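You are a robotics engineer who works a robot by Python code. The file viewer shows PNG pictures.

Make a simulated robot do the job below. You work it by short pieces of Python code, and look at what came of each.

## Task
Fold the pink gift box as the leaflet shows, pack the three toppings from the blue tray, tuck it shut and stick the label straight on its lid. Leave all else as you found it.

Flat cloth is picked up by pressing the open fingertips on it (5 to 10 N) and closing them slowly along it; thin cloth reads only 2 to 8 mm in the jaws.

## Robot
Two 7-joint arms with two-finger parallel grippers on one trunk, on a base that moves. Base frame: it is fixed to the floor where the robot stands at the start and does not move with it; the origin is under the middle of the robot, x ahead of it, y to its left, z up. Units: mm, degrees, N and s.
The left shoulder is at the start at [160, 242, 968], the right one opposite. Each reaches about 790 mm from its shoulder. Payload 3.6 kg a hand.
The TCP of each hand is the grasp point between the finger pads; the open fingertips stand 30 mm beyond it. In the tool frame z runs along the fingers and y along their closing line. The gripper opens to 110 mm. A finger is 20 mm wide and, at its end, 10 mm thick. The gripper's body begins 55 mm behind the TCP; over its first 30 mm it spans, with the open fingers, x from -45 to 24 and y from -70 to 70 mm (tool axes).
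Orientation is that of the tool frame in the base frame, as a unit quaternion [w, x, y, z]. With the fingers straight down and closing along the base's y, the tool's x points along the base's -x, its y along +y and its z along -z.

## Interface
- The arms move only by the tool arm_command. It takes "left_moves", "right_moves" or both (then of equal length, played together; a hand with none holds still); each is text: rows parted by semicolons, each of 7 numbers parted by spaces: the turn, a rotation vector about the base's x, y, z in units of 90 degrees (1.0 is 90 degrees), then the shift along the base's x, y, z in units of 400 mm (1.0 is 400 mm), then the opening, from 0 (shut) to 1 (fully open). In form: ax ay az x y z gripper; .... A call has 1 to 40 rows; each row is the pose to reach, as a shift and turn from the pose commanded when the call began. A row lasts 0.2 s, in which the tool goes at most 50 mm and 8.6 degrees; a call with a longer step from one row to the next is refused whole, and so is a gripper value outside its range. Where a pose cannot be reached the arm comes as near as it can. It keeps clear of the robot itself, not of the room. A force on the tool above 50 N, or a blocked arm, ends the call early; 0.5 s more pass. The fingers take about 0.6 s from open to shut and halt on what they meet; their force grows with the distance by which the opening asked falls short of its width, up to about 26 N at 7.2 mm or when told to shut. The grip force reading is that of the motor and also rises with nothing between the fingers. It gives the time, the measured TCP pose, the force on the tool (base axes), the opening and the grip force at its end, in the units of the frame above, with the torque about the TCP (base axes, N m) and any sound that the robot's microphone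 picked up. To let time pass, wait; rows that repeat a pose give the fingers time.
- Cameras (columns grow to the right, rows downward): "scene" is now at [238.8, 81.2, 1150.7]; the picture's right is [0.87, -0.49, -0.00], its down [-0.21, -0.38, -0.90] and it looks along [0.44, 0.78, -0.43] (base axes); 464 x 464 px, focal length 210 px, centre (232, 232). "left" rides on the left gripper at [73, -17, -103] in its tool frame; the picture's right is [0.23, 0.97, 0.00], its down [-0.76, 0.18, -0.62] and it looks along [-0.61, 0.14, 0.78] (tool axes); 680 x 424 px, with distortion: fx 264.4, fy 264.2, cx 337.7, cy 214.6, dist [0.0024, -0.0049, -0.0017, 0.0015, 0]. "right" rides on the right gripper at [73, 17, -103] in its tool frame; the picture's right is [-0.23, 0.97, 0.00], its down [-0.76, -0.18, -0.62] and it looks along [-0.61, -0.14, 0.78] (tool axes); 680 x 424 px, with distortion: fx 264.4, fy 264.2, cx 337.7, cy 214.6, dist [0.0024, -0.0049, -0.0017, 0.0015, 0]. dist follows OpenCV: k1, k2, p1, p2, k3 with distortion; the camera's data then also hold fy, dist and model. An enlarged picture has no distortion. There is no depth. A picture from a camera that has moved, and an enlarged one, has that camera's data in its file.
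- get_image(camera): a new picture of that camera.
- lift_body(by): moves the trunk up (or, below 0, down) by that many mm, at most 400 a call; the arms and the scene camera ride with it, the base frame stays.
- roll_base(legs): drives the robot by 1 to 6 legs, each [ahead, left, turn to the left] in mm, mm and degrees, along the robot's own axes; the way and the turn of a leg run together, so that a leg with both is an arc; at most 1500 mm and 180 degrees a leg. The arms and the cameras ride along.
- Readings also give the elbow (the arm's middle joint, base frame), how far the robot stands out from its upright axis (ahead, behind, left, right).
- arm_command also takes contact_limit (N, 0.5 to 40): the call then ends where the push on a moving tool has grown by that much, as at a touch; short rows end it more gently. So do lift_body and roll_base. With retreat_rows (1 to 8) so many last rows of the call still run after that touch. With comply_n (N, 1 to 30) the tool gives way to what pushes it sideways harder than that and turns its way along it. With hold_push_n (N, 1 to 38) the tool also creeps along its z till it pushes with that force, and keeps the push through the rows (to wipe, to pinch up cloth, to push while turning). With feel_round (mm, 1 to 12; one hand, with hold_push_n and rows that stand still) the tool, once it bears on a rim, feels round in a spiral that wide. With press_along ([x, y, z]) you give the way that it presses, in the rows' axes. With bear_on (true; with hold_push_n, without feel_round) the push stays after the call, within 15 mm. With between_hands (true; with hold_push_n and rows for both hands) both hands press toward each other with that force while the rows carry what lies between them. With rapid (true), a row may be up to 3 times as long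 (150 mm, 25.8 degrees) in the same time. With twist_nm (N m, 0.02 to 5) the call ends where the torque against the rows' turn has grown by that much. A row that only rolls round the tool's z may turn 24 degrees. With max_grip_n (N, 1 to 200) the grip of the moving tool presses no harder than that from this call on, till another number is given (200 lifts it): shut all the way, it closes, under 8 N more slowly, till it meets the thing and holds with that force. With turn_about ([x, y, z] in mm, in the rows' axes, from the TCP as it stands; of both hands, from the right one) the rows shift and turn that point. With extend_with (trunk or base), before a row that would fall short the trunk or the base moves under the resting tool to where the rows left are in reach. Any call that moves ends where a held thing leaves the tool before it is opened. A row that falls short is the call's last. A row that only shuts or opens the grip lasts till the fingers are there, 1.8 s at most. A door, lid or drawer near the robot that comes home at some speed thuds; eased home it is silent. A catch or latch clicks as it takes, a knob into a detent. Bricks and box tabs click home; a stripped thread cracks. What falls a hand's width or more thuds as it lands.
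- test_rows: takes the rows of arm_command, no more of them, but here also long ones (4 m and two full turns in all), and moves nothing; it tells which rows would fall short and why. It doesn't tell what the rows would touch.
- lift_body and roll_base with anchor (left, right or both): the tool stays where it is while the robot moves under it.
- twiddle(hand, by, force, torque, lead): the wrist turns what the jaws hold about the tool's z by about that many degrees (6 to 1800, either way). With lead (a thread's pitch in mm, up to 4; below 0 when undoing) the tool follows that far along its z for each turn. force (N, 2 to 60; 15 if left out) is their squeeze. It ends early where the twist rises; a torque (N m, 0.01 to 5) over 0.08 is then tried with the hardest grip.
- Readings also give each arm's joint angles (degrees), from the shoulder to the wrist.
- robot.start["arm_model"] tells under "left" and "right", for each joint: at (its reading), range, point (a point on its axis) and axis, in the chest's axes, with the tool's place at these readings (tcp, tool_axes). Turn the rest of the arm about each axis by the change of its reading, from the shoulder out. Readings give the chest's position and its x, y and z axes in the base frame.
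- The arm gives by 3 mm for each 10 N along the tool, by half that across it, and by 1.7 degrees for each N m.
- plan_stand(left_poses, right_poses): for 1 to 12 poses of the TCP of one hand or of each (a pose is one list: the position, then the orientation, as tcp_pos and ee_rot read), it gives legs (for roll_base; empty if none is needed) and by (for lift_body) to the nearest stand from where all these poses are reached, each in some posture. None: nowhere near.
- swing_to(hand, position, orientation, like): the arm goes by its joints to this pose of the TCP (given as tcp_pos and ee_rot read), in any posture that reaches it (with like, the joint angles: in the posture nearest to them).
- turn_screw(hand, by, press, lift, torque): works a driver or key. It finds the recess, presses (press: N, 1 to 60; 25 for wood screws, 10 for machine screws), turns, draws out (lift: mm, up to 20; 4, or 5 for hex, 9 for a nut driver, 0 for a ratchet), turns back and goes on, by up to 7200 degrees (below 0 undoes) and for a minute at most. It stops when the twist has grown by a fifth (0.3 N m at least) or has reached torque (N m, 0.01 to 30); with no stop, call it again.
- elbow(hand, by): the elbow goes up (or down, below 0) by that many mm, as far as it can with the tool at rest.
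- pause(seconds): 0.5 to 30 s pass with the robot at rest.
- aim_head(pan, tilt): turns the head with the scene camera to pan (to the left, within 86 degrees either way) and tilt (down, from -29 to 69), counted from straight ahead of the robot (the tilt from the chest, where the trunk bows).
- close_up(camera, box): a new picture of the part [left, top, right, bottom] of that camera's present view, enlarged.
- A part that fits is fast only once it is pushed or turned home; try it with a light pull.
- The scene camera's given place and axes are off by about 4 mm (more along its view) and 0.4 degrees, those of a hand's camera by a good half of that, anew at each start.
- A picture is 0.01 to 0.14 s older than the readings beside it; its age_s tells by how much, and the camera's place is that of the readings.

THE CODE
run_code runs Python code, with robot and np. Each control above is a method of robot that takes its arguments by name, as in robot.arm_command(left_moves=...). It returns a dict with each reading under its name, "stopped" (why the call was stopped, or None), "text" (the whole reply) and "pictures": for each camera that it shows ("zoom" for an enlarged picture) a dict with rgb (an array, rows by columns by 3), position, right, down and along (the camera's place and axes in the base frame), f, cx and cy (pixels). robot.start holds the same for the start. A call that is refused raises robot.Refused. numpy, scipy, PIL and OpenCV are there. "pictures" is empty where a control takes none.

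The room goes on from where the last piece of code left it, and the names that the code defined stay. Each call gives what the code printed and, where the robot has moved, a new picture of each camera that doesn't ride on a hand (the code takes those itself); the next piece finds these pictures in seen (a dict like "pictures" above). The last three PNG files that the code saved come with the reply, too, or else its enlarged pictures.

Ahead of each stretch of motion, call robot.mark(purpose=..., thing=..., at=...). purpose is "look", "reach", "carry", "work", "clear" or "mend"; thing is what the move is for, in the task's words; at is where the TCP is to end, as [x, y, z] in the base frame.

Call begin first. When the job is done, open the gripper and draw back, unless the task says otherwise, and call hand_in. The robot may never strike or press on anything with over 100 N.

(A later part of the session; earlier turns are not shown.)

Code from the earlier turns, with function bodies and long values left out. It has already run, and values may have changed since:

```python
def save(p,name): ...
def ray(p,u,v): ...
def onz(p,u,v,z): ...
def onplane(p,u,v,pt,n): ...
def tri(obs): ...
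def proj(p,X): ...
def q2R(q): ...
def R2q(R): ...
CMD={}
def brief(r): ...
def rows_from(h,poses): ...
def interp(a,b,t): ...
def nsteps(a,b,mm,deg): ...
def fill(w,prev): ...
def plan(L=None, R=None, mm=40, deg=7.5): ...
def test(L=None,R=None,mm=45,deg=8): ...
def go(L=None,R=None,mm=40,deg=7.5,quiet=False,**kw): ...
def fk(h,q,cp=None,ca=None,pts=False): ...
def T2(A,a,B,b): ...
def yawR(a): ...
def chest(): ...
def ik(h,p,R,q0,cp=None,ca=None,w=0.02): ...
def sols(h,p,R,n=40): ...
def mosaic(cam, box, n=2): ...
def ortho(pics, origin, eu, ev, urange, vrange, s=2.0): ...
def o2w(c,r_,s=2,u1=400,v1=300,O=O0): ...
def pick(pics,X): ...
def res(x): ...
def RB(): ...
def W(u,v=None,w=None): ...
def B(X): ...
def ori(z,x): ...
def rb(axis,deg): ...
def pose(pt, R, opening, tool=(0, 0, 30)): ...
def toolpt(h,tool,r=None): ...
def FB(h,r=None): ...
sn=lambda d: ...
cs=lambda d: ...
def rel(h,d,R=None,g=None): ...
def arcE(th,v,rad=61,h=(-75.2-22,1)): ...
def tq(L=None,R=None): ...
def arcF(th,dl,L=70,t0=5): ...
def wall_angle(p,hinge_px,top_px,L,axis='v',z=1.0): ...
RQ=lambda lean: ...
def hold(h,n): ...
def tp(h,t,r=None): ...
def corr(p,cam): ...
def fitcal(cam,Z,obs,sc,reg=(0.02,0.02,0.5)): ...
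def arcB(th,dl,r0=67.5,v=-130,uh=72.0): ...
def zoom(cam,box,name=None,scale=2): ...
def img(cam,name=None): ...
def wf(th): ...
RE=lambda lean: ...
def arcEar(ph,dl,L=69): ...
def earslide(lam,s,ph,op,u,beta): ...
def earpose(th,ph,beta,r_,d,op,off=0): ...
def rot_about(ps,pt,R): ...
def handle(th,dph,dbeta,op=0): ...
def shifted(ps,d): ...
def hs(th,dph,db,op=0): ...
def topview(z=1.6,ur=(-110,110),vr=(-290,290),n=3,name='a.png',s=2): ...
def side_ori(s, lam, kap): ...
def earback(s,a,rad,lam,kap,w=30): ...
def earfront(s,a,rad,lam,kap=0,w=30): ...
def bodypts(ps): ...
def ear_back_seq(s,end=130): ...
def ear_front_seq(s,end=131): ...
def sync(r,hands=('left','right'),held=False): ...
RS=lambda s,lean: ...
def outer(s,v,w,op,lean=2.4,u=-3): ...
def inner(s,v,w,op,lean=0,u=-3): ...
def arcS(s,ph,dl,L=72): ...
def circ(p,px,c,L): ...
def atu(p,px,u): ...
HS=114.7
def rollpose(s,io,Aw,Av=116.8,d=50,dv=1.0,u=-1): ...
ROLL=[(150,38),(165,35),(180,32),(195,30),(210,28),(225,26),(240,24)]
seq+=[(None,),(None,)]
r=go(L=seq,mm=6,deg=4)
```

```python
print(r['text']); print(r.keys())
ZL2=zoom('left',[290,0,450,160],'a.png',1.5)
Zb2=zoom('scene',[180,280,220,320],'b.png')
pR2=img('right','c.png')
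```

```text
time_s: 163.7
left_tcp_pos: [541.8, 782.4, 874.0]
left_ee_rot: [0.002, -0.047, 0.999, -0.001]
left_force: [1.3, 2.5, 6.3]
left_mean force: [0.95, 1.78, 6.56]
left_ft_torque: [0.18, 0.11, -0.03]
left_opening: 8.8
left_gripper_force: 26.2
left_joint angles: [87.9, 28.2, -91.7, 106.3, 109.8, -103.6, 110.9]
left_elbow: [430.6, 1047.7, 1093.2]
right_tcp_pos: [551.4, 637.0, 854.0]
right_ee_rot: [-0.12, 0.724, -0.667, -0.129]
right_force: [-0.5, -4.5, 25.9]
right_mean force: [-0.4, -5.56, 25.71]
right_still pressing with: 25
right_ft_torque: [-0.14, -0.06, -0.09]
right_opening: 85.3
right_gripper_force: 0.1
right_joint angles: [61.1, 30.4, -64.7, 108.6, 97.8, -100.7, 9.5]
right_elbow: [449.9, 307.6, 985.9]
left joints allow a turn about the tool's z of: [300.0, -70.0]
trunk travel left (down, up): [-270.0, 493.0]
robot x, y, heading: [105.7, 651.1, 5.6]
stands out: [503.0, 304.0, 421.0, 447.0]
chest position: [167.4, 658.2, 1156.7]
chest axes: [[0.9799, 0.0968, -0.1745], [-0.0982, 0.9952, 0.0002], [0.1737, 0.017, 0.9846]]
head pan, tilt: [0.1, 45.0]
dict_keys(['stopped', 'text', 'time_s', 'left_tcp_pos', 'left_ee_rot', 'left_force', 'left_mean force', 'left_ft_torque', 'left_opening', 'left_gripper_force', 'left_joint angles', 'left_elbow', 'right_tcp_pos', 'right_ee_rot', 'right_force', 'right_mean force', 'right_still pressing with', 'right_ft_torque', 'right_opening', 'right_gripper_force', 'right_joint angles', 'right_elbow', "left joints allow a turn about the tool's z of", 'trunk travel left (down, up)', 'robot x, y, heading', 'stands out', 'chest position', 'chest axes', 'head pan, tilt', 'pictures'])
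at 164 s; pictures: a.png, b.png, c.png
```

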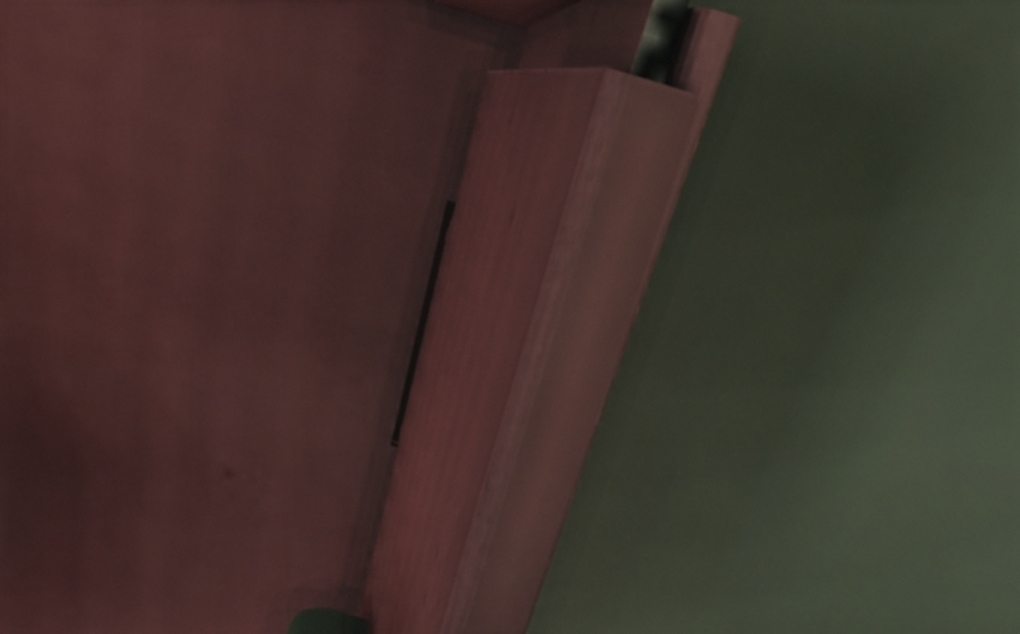

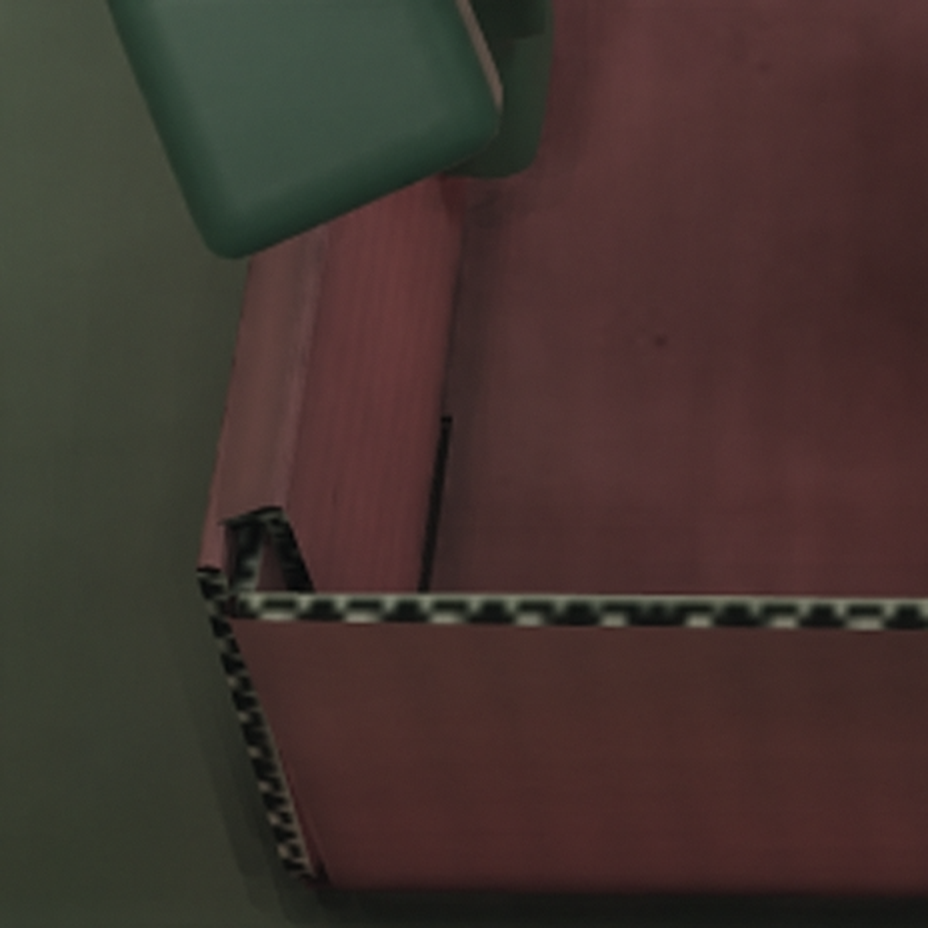

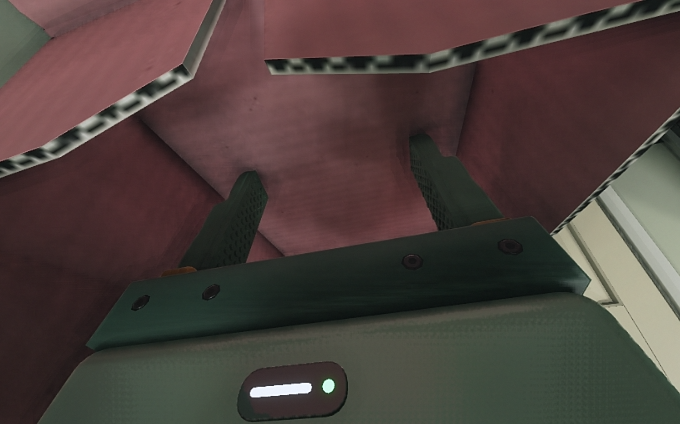

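```python
r=go(L=[rel('left',[0,0,-8]),(None,),(None,)],mm=2); print(toolpt('left',(0,r['left_opening']/2,30)),FB('left'),FB('right'))
ZL2=zoom('left',[290,0,450,160],'a.png',1.5)
Zb2=zoom('scene',[180,280,220,320],'b.png')
```

```text
!! left is 9.9 off its aim
t=165.4 stopped=None
 left p=[541.8, 782.5, 873.6] z=[0.0, 0.0, -1.0] y=[-0.1, 1.0, -0.0] F=[-0.3, 3.8, 23.4] T=[0.3, 0.23, 0.01] open=8.5 grip=25.6
 right p=[551.4, 637.0, 854.0] z=[-0.03, 0.34, -0.94] y=[-1.0, -0.09, -0.0] F=[2.2, -4.4, 24.9] T=[-0.12, -0.06, -0.03] open=85.3 grip=0.2
  >left joints allow a turn about the tool's z of: [300.0, -70.0]
[ -0.6 118.8  22.6] [ 0.   3.8 23.4] [ 1.8 -4.6 24.9]
at 165 s; pictures: scene, a.png, b.png
```

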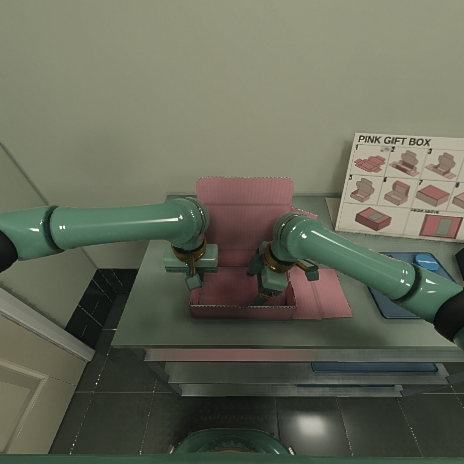

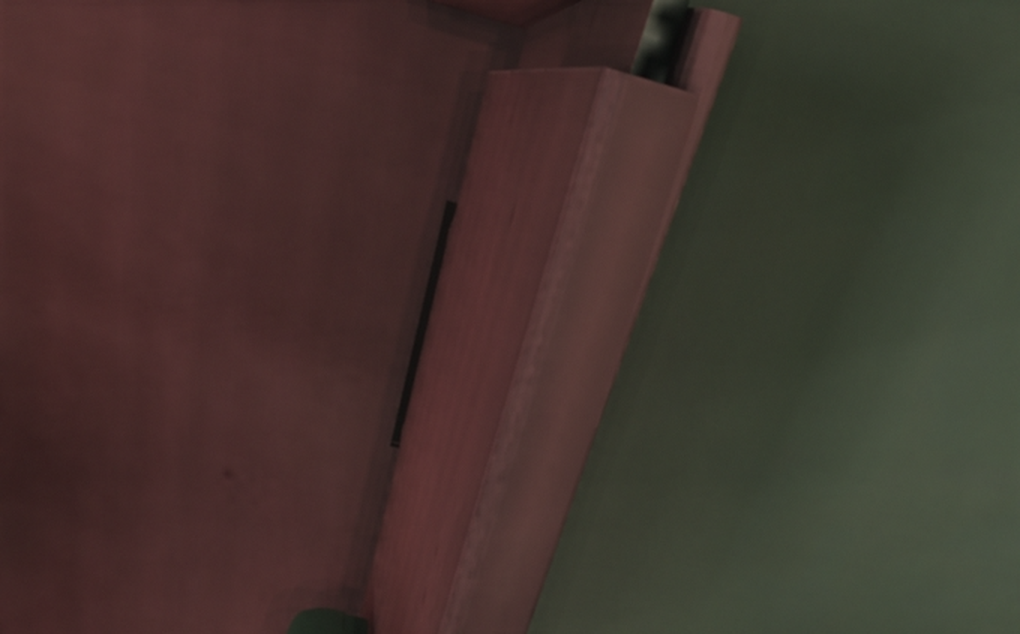

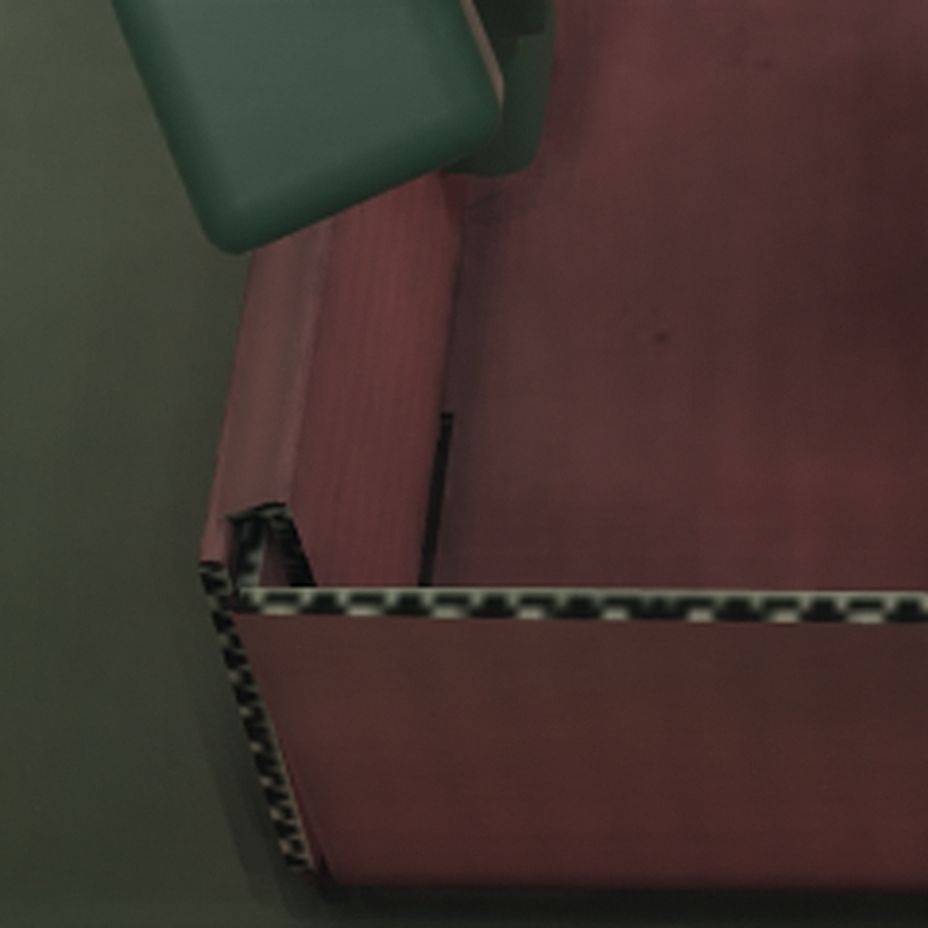

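```python
r=go(L=[rel('left',[0,0.5,7.5]),(None,),(None,),(None,),(None,)],mm=4,max_grip_n=6); print(toolpt('left',(0,r['left_opening']/2,30)),FB('left'),FB('right'))
ZL2=zoom('left',[290,0,450,160],'a.png',1.5)
Zb2=zoom('scene',[180,280,220,320],'b.png')
```

```text
t=166.7 stopped=None
 left p=[542.5, 781.9, 871.1] z=[-0.0, 0.0, -1.0] y=[-0.09, 1.0, 0.0] F=[1.8, 0.1, -0.4] T=[0.03, -0.05, -0.04] open=9.0 grip=6.1
 right p=[551.4, 637.0, 854.0] z=[-0.03, 0.34, -0.94] y=[-1.0, -0.09, -0.0] F=[-1.8, -5.4, 24.7] T=[-0.1, -0.1, -0.11] open=85.3 grip=0.1
  >left joints allow a turn about the tool's z of: [300.0, -70.0]
[ -0.1 118.4  20.1] [ 1.8 -0.1 -0.4] [-2.3 -5.2 24.7]
at 167 s; pictures: scene, a.png, b.png
```

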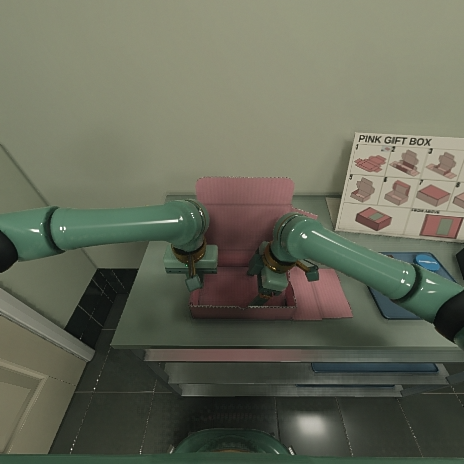

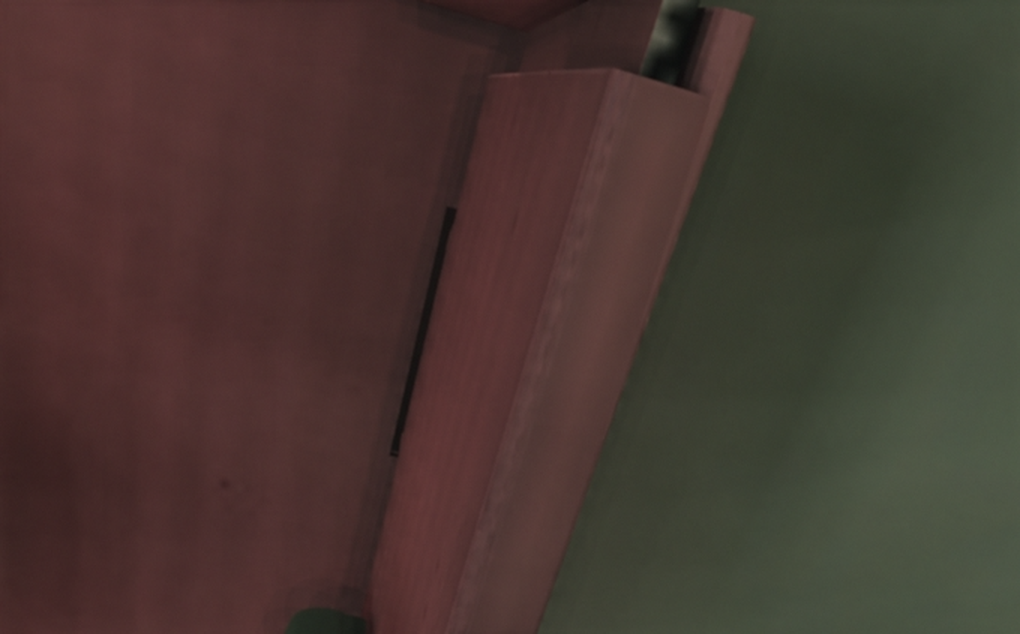

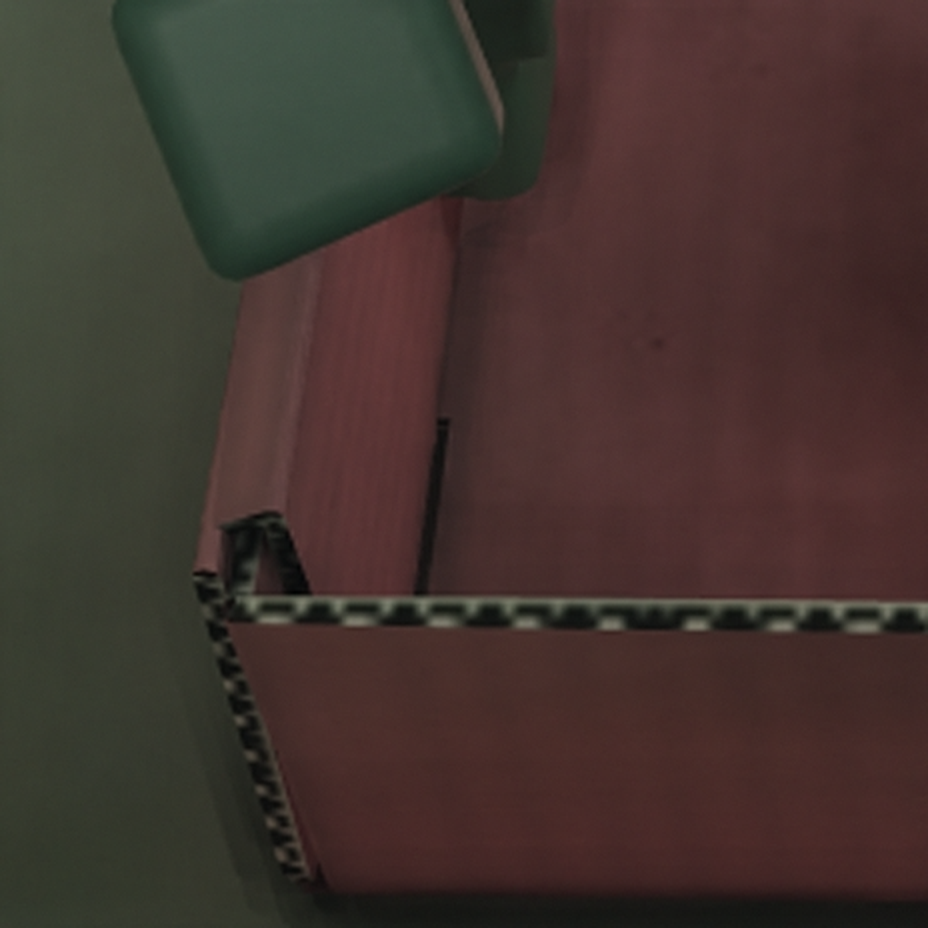

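```python
r=go(L=[rel('left',[0,-1.5,0],g=13/110),rel('left',[0,-3,0],g=18/110),(None,),(None,)],mm=4); print(toolpt('left',(0,r['left_opening']/2,30)),FB('left'),FB('right'))
ZL2=zoom('left',[290,0,450,160],'a.png',1.5)
Zb2=zoom('scene',[180,280,220,320],'b.png')
```

```text
t=167.6 stopped=None
 left p=[542.1, 777.6, 872.4] z=[0.0, 0.0, -1.0] y=[-0.09, 1.0, -0.0] F=[0.1, -1.7, 0.5] T=[-0.02, 0.04, 0.04] open=18.2 grip=0.3
 right p=[551.4, 637.0, 854.0] z=[-0.03, 0.34, -0.94] y=[-1.0, -0.09, -0.0] F=[-0.2, -4.4, 25.6] T=[-0.1, -0.08, -0.08] open=85.3 grip=0.2
  >left joints allow a turn about the tool's z of: [300.0, -70.0]
[ -0.7 118.7  21.4] [-0.1 -1.7  0.5] [-0.6 -4.4 25.6]
at 168 s; pictures: scene, a.png, b.png
```

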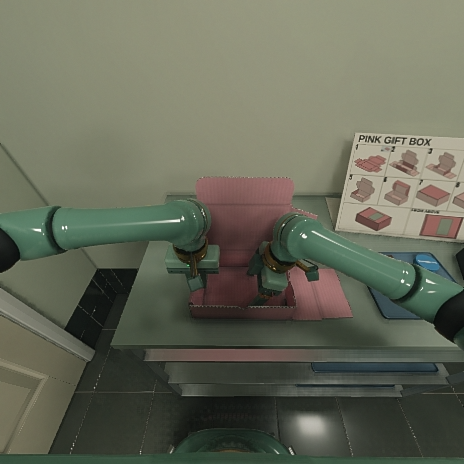

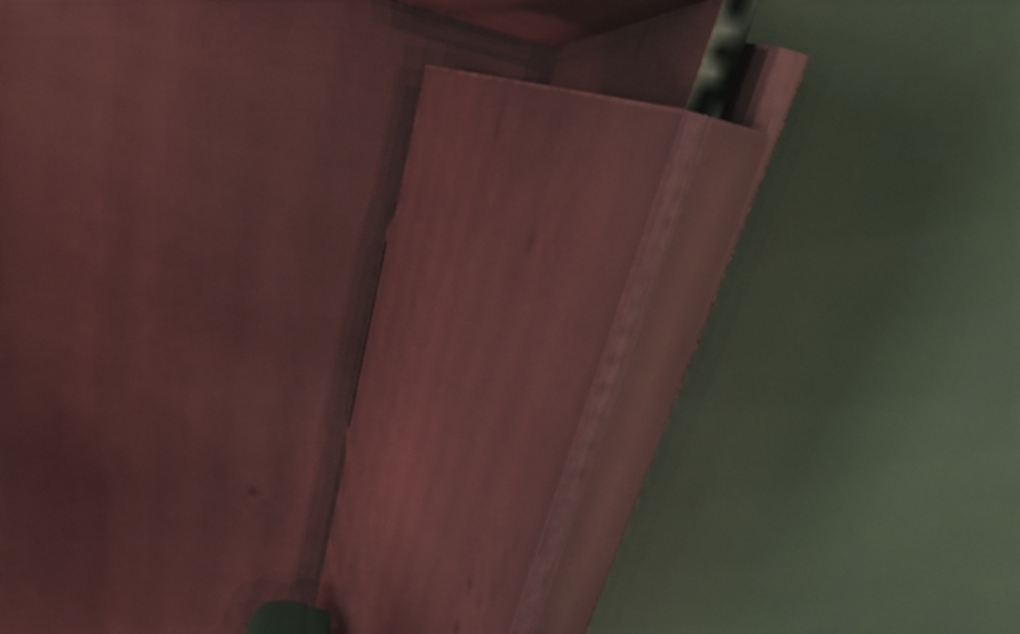

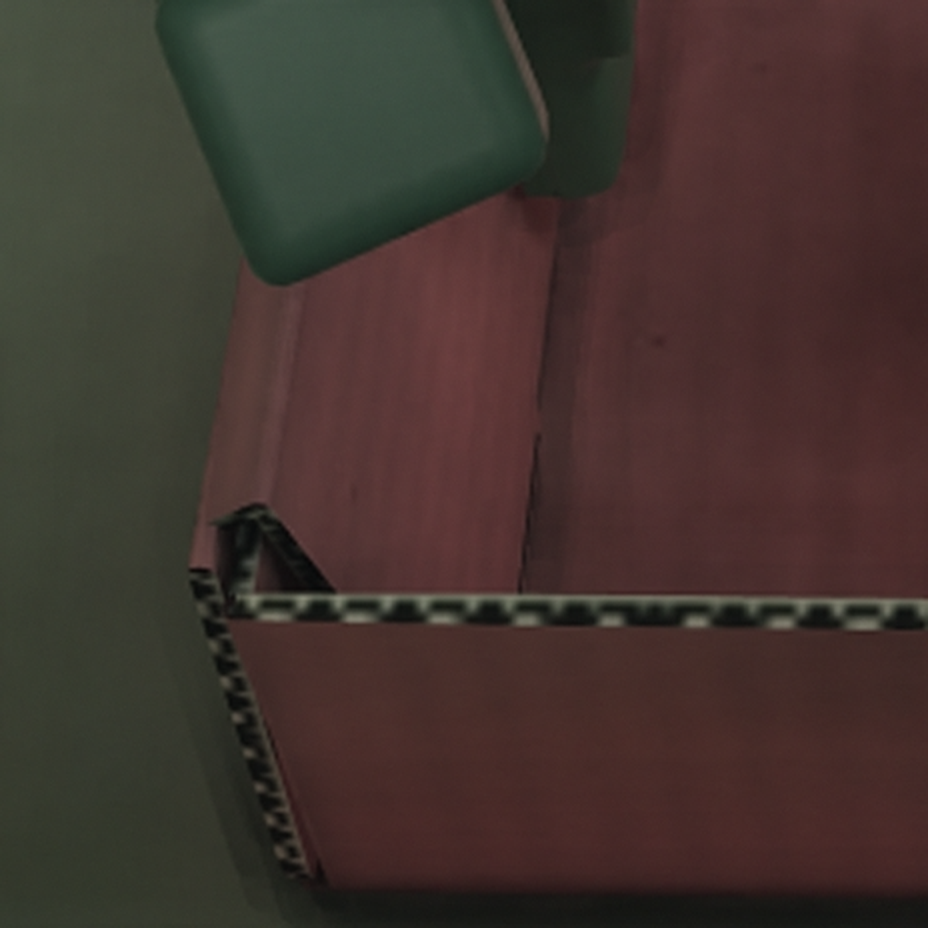

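```python
robot.mark(purpose='work',thing='left side wall of the box (seat the tabs)',at=rel('left',[0,4.2,-5])[0].tolist())
r=go(L=[rel('left',[0,2,3],g=13/110),rel('left',[0,4.2,6],g=8/110),rel('left',[0,4.2,6],g=0),(None,),(None,),(None,),(None,)],mm=5,max_grip_n=18,quiet=True); print(r['stopped'],toolpt('left',(0,r['left_opening']/2,30)),FB('left'),r['left_opening'],r['left_gripper_force'])
r=go(L=[rel('left',[0,0,-22])],mm=2.5,contact_limit=38); print(toolpt('left',(0,r['left_opening']/2,30)),FB('left'),FB('right'))
ZL2=zoom('left',[290,0,450,160],'a.png',1.5)
Zb2=zoom('scene',[180,280,220,320],'b.png')
```

```text
!! left is 4.6 off its aim
None [ -0.6 120.4  22.3] [ 0.8 -0.4 -9.6] 8.7 18.0
  !! left is 10.3 off its aim
t=171.6 stopped=None
 left p=[541.7, 783.4, 865.7] z=[0.01, 0.0, -1.0] y=[-0.09, 1.0, -0.0] F=[-2.1, 4.4, 20.8] T=[0.19, 0.01, -0.02] open=8.8 grip=15.3
 right p=[552.0, 637.1, 853.8] z=[-0.03, 0.35, -0.94] y=[-1.0, -0.08, 0.0] F=[2.3, -1.2, 24.4] T=[-0.02, -0.07, -0.06] open=85.3 grip=0.0
  >left joints allow a turn about the tool's z of: [290.0, -70.0]
[ -0.4 119.8  14.7] [-1.7  4.6 20.8] [ 2.2 -1.4 24.4]
at 172 s; pictures: scene, a.png, b.png
```

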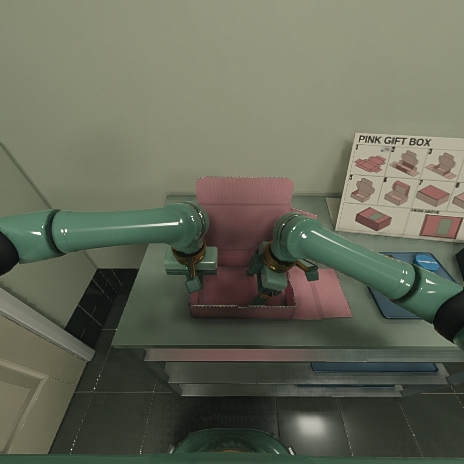

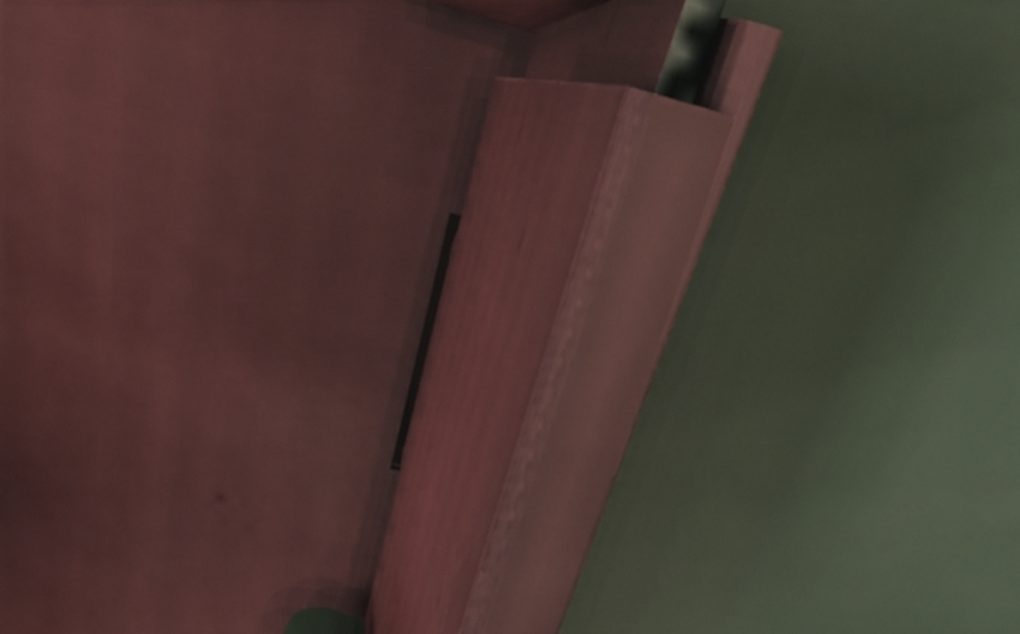

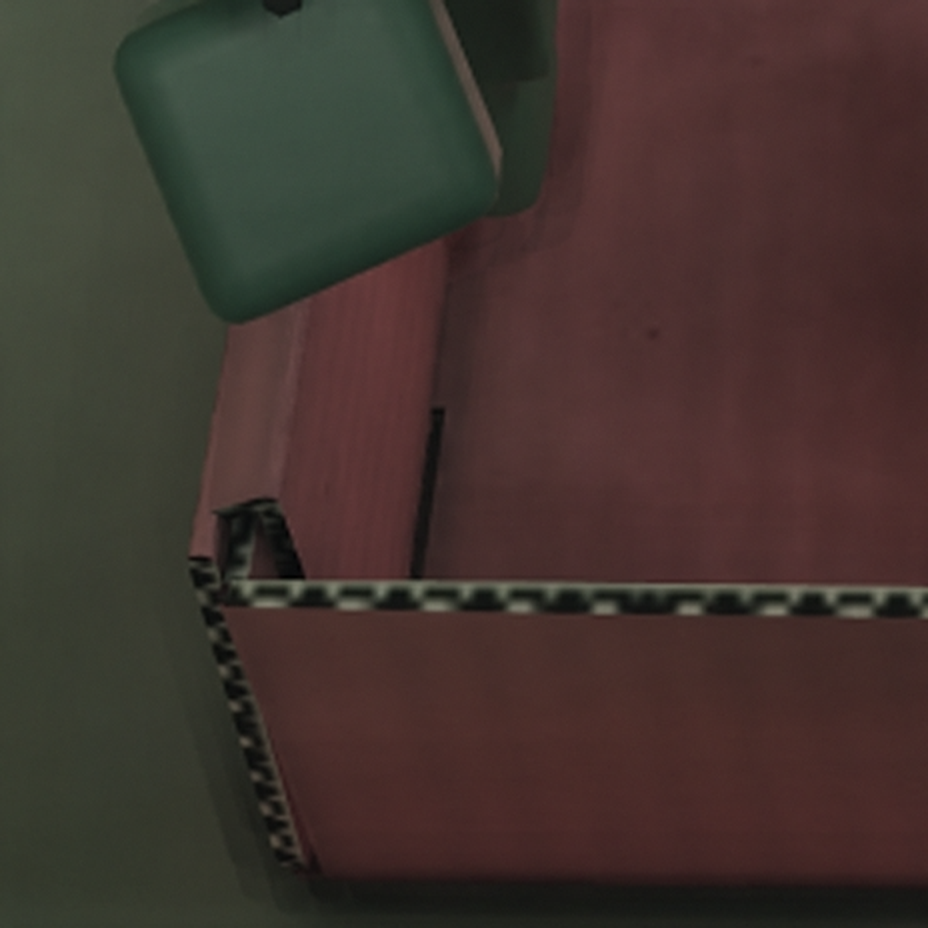

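```python
for X in ([-75,114.7,71.5],[-71,114.7,71.5],[-71,114.7,73],[-71,108.7,73],[-71,108.7,76],[-71,107.2,71.5],[-74,112,70],[-74,60,70],[-75,114.7,0],[-23.3,106.25,1.5],[-23.3,110.75,1.5],[0,107.2,2.5]): print(X,(proj(Zb2,W(X))*2).round(0))
Zc=zoom('scene',[184,295,204,315],'a.png')
ZL3=zoom('left',[380,0,450,44],'b.png',1.5)
Zd_=zoom('scene',[180,240,230,290],'c.png')
```

```text
[-75, 114.7, 71.5] [207. 578.]
[-71, 114.7, 71.5] [214. 536.]
[-71, 114.7, 73] [212. 528.]
[-71, 108.7, 73] [278. 528.]
[-71, 108.7, 76] [273. 513.]
[-71, 107.2, 71.5] [297. 536.]
[-74, 112, 70] [241. 575.]
[-74, 60, 70] [815. 580.]
[-75, 114.7, 0] [310. 908.]
[-23.3, 106.25, 1.5] [453. 423.]
[-23.3, 110.75, 1.5] [411. 423.]
[0, 107.2, 2.5] [469. 224.]
at 172 s; pictures: a.png, b.png, c.png
```

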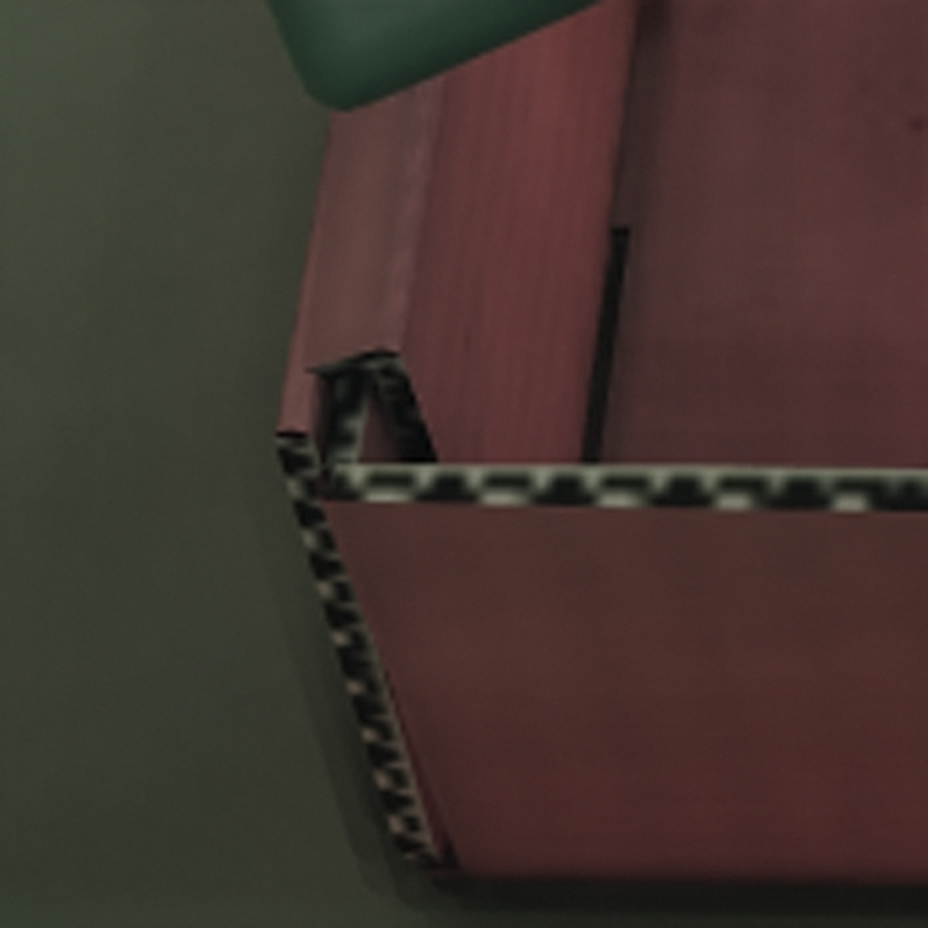

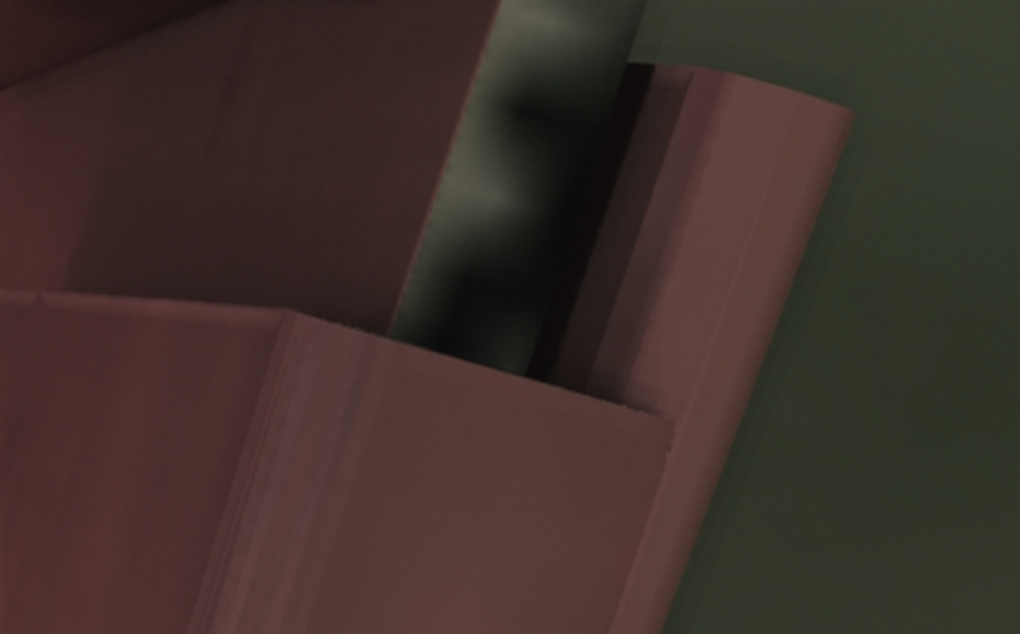

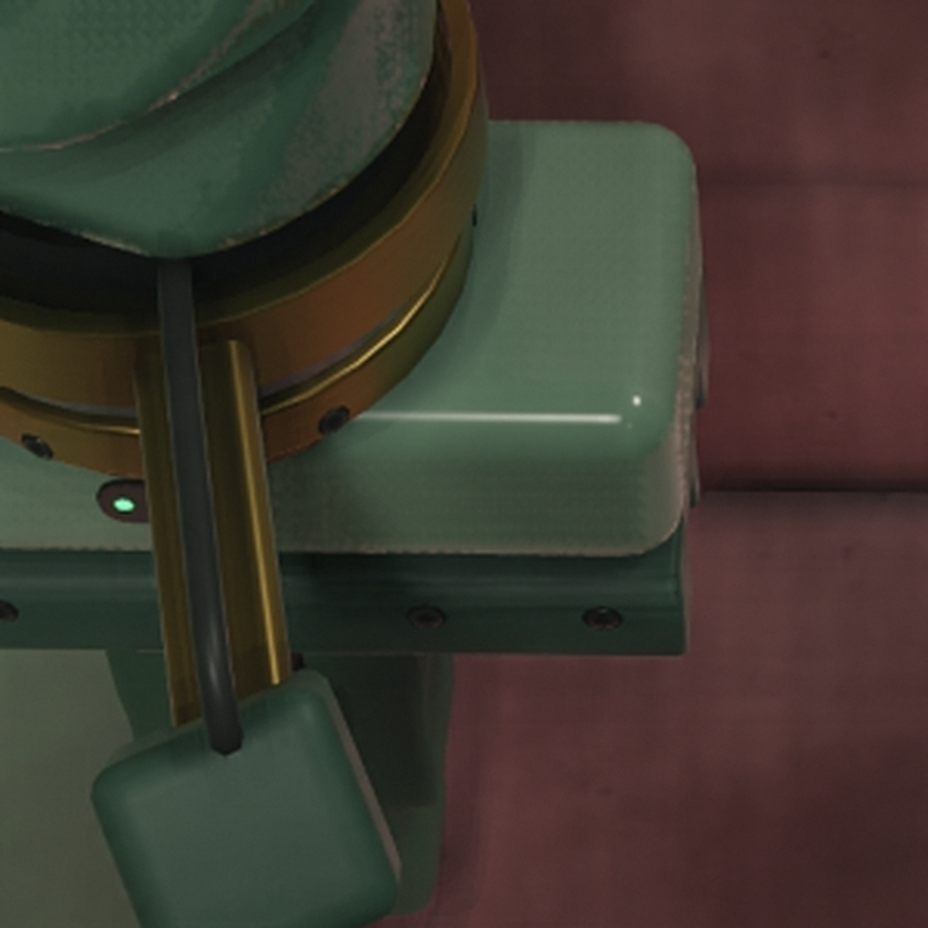

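```python
def palm(s,kap,wrail,vc,urail=-35,op=0): return pose([urail,s*vc,wrail],rb('v',-kap)*RS(s,0),op,(24,0,-55))
vc=114.3
for k,w_ in((10,98),(20,88),(32,80),(32,72)):
    ps=palm(1,k,w_,vc); print(k,'tipcorner',B(ps[0]+ps[1].apply([10,0,30])),'cam',B(ps[0]+ps[1].apply([73,-17,-103])))
seq=[palm(1,0,104,vc,-25),palm(1,16,92,vc,-30),palm(1,32,81,vc),(None,)]
print(tq(L=seq+[palm(1,32,62,vc)]))
r=go(L=seq,mm=6,deg=5,max_grip_n=7); print(toolpt('left',(24,0,-55)),toolpt('left',(10,0,30)),FB('left'),FB('right'))
pL2=img('left','a.png'); Zb2=zoom('scene',[150,220,270,340],'c.png')
```

```text
10 tipcorner [ -6.5 114.3  16.7] cam [-91.6  97.3 136.8]
20 tipcorner [  7.2 114.3  12.9] cam [-97.5  97.3 116.3]
32 tipcorner [ 21.9 114.3  15.3] cam [-102.    97.3   94.7]
32 tipcorner [ 21.9 114.3   7.3] cam [-102.    97.3   86.7]
every row is in reach
t=174.1 stopped=None
 left p=[554.8, 784.3, 868.2] z=[0.52, 0.04, -0.85] y=[-0.08, 1.0, -0.01] F=[-8.7, -0.4, -0.1] T=[-0.11, 0.1, -0.27] open=9.7 grip=7.8
 right p=[554.6, 638.4, 855.0] z=[-0.02, 0.35, -0.94] y=[-1.0, -0.07, -0.0] F=[6.9, 0.0, 22.7] T=[0.05, -0.02, -0.47] open=85.2 grip=0.0
  >left joints allow a turn about the tool's z of: [320.0, -100.0]
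[-36.7 115.8  81.6] [ 19.6 114.9  16.4] [-8.7  0.4 -0.1] [ 6.9 -0.6 22.7]
at 174 s; pictures: scene, a.png, c.png
```

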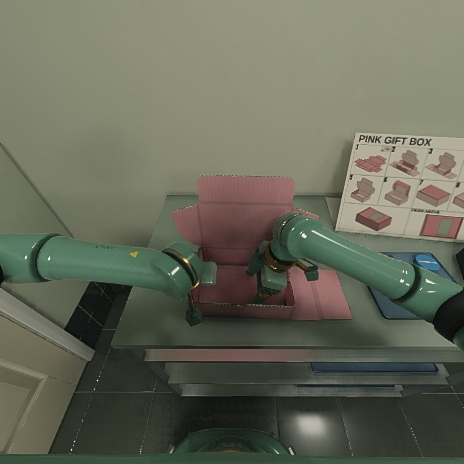

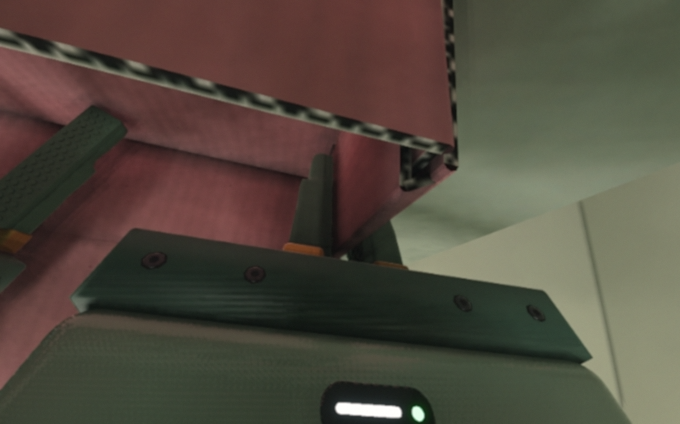

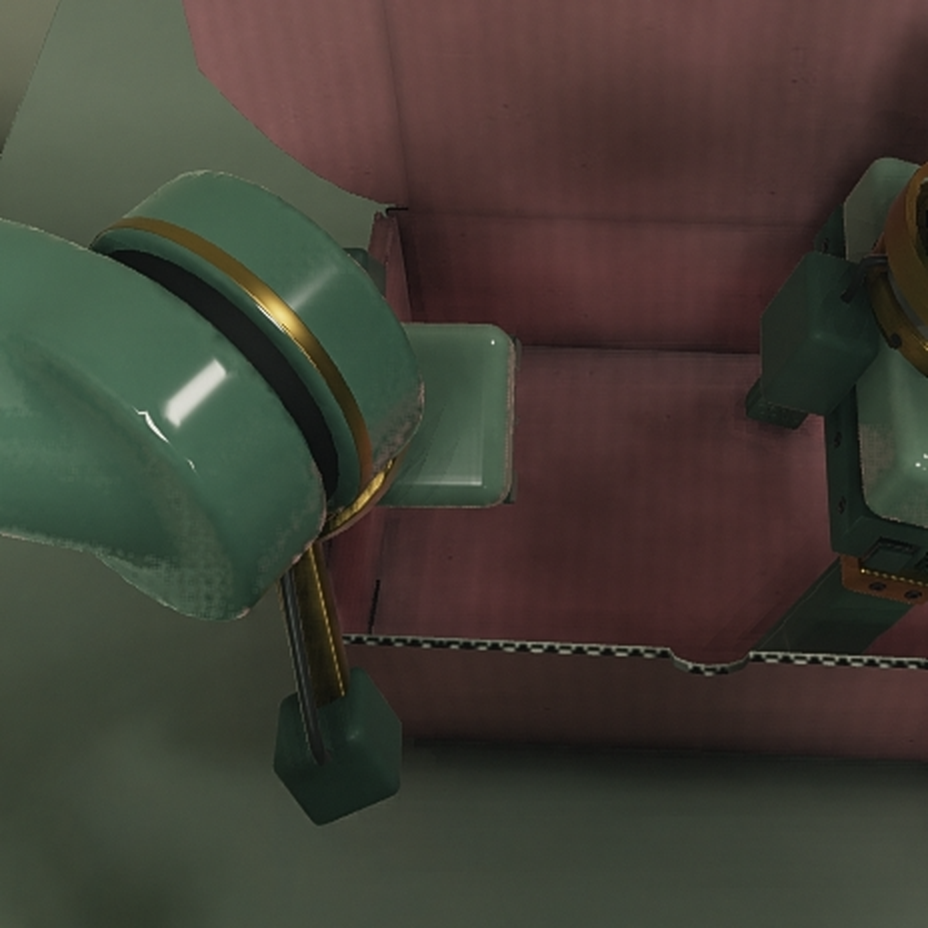

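```python
ZLa=zoom('left',[370,120,490,215],'a.png',1.5)
c=CMD['left']; Rn=rb('w',-1.2)*c[1]
r=go(L=[rel('left',[-4,0,-2],R=Rn),rel('left',[-4,0,-22],R=Rn)],mm=2.5,contact_limit=36); print(toolpt('left',(24,0,-55)),toolpt('left',(10,0,30)),FB('left'),FB('right'))
ZLb=zoom('left',[370,120,490,215],'b.png',1.5); Zb2=zoom('scene',[170,240,240,320],'c.png')
```

```text
!! left is 12.3 off its aim
t=176.5 stopped=None
 left p=[555.7, 783.9, 858.0] z=[0.52, 0.03, -0.86] y=[-0.07, 1.0, -0.0] F=[-0.8, 3.4, 26.6] T=[0.1, 0.85, 0.09] open=9.8 grip=8.6
 right p=[554.5, 638.4, 855.0] z=[-0.02, 0.35, -0.94] y=[-1.0, -0.07, -0.0] F=[9.2, 0.8, 23.7] T=[0.0, 0.0, -0.45] open=85.1 grip=0.1
  >left joints allow a turn about the tool's z of: [320.0, -110.0]
  >heard: click, click
[-35.6 115.6  71.7] [ 20.2 114.4   6.1] [-0.5  3.5 26.6] [ 9.2 -0.  23.7]
at 176 s; pictures: scene, a.png, b.png, c.png
```

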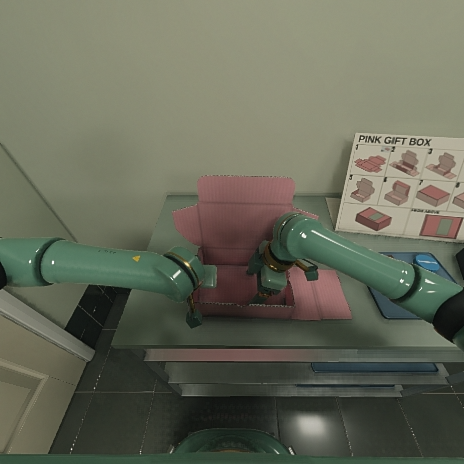

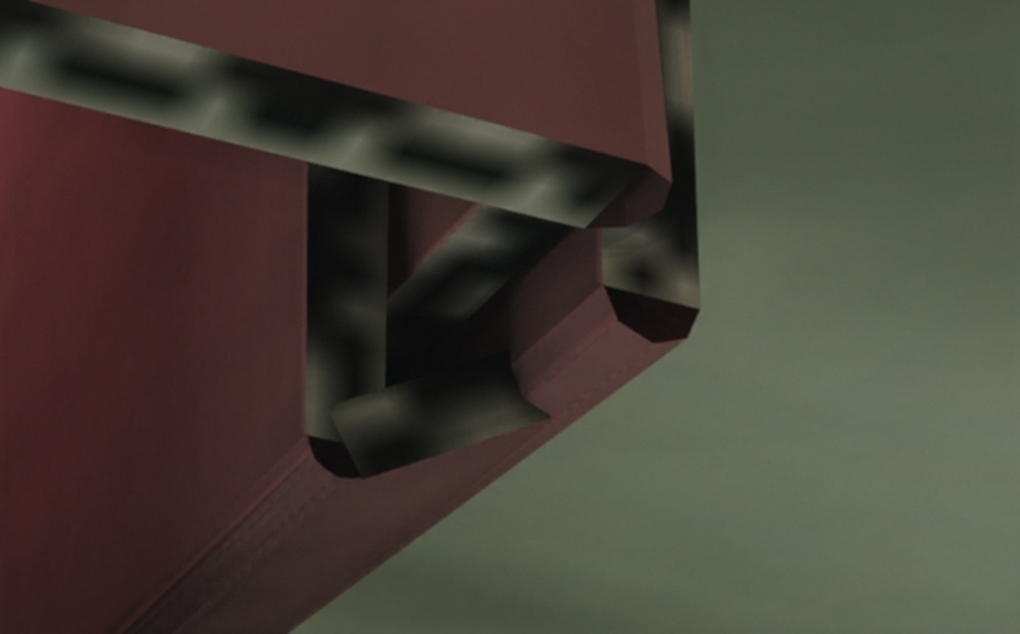

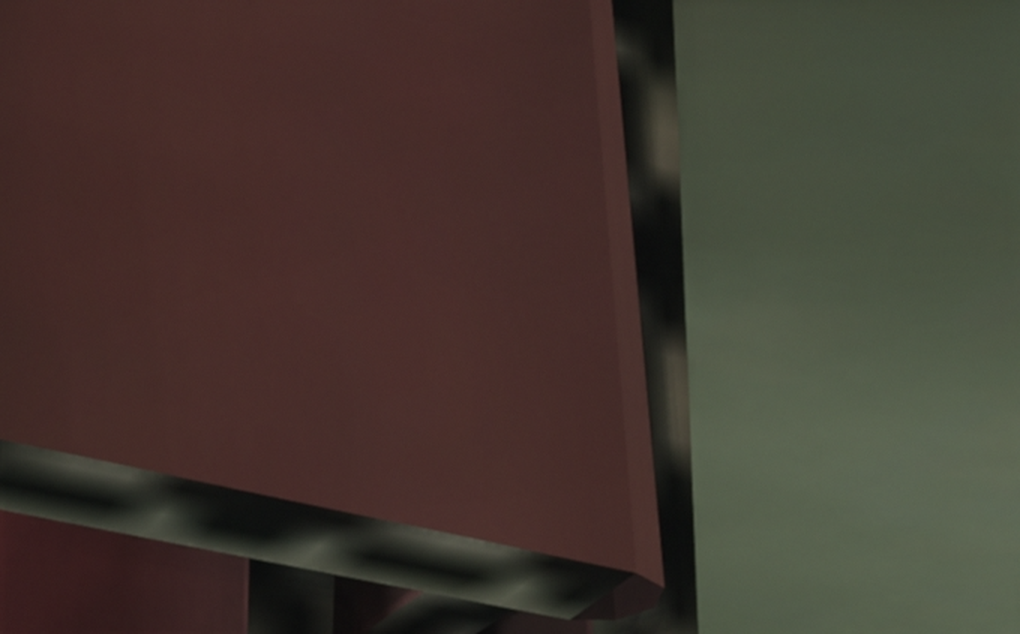

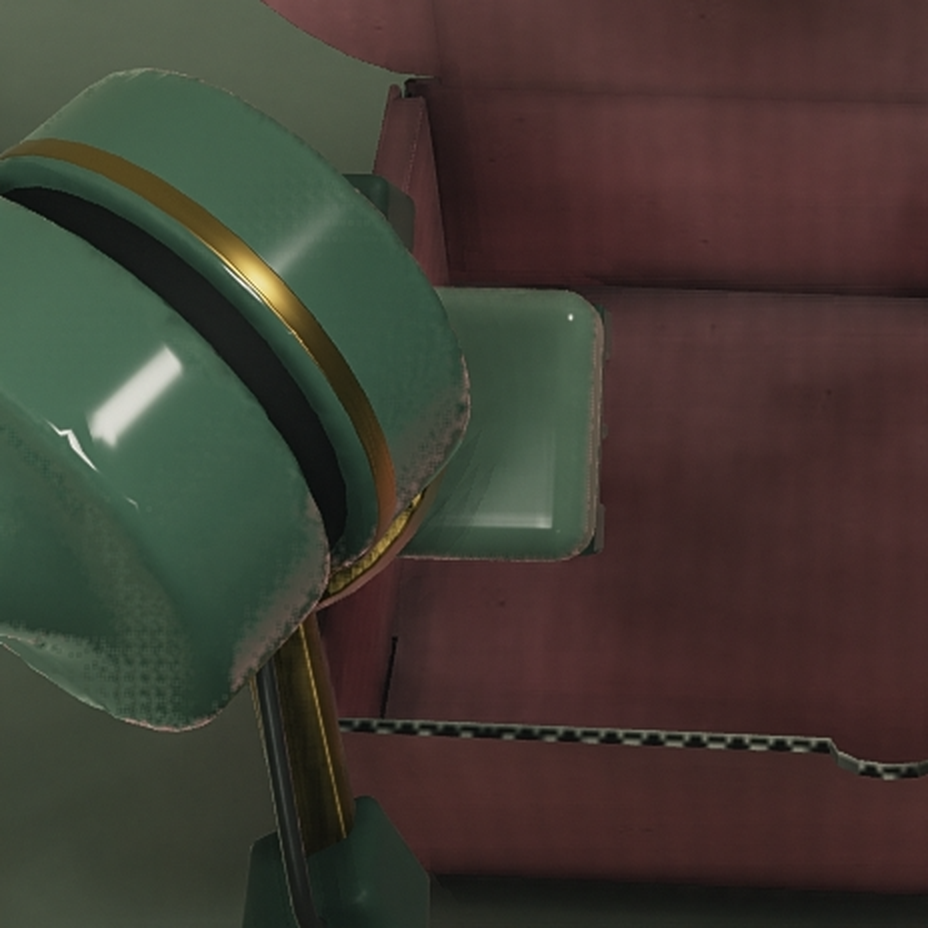

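```python
robot.mark(purpose='clear',thing='left side wall of the box',at=pose([-5,110,100],side_ori(1,12,5),60,(0,0,30))[0].tolist())
c=CMD['left']
seq=[rel('left',[0,1,12],g=0),rel('left',[0,1,16],g=26/110),rel('left',[-16,1,50],g=34/110),(W([-22,112,128]),rb('w',-25)*rb('v',-18)*RS(1,0),45/110)]
r=go(L=seq,mm=[8,8,20,25],max_grip_n=200); print(FB('left'),FB('right'))
Zb2=zoom('scene',[170,230,270,330],'c.png')
```

```text
t=178.9 stopped=None
 left p=[520.1, 779.7, 951.0] z=[0.29, -0.11, -0.95] y=[0.34, 0.94, -0.01] F=[-0.2, -0.5, 1.4] T=[0.03, 0.01, 0.01] open=45.3 grip=0.1
 right p=[554.5, 638.4, 855.0] z=[-0.02, 0.35, -0.94] y=[-1.0, -0.07, -0.0] F=[5.1, 0.3, 24.9] T=[0.01, -0.08, -0.47] open=85.1 grip=0.0
  >left joints allow a turn about the tool's z of: [290.0, -70.0]
[-0.2 -0.5  1.4] [ 5.1 -0.2 24.9]
at 179 s; pictures: scene, c.png
```

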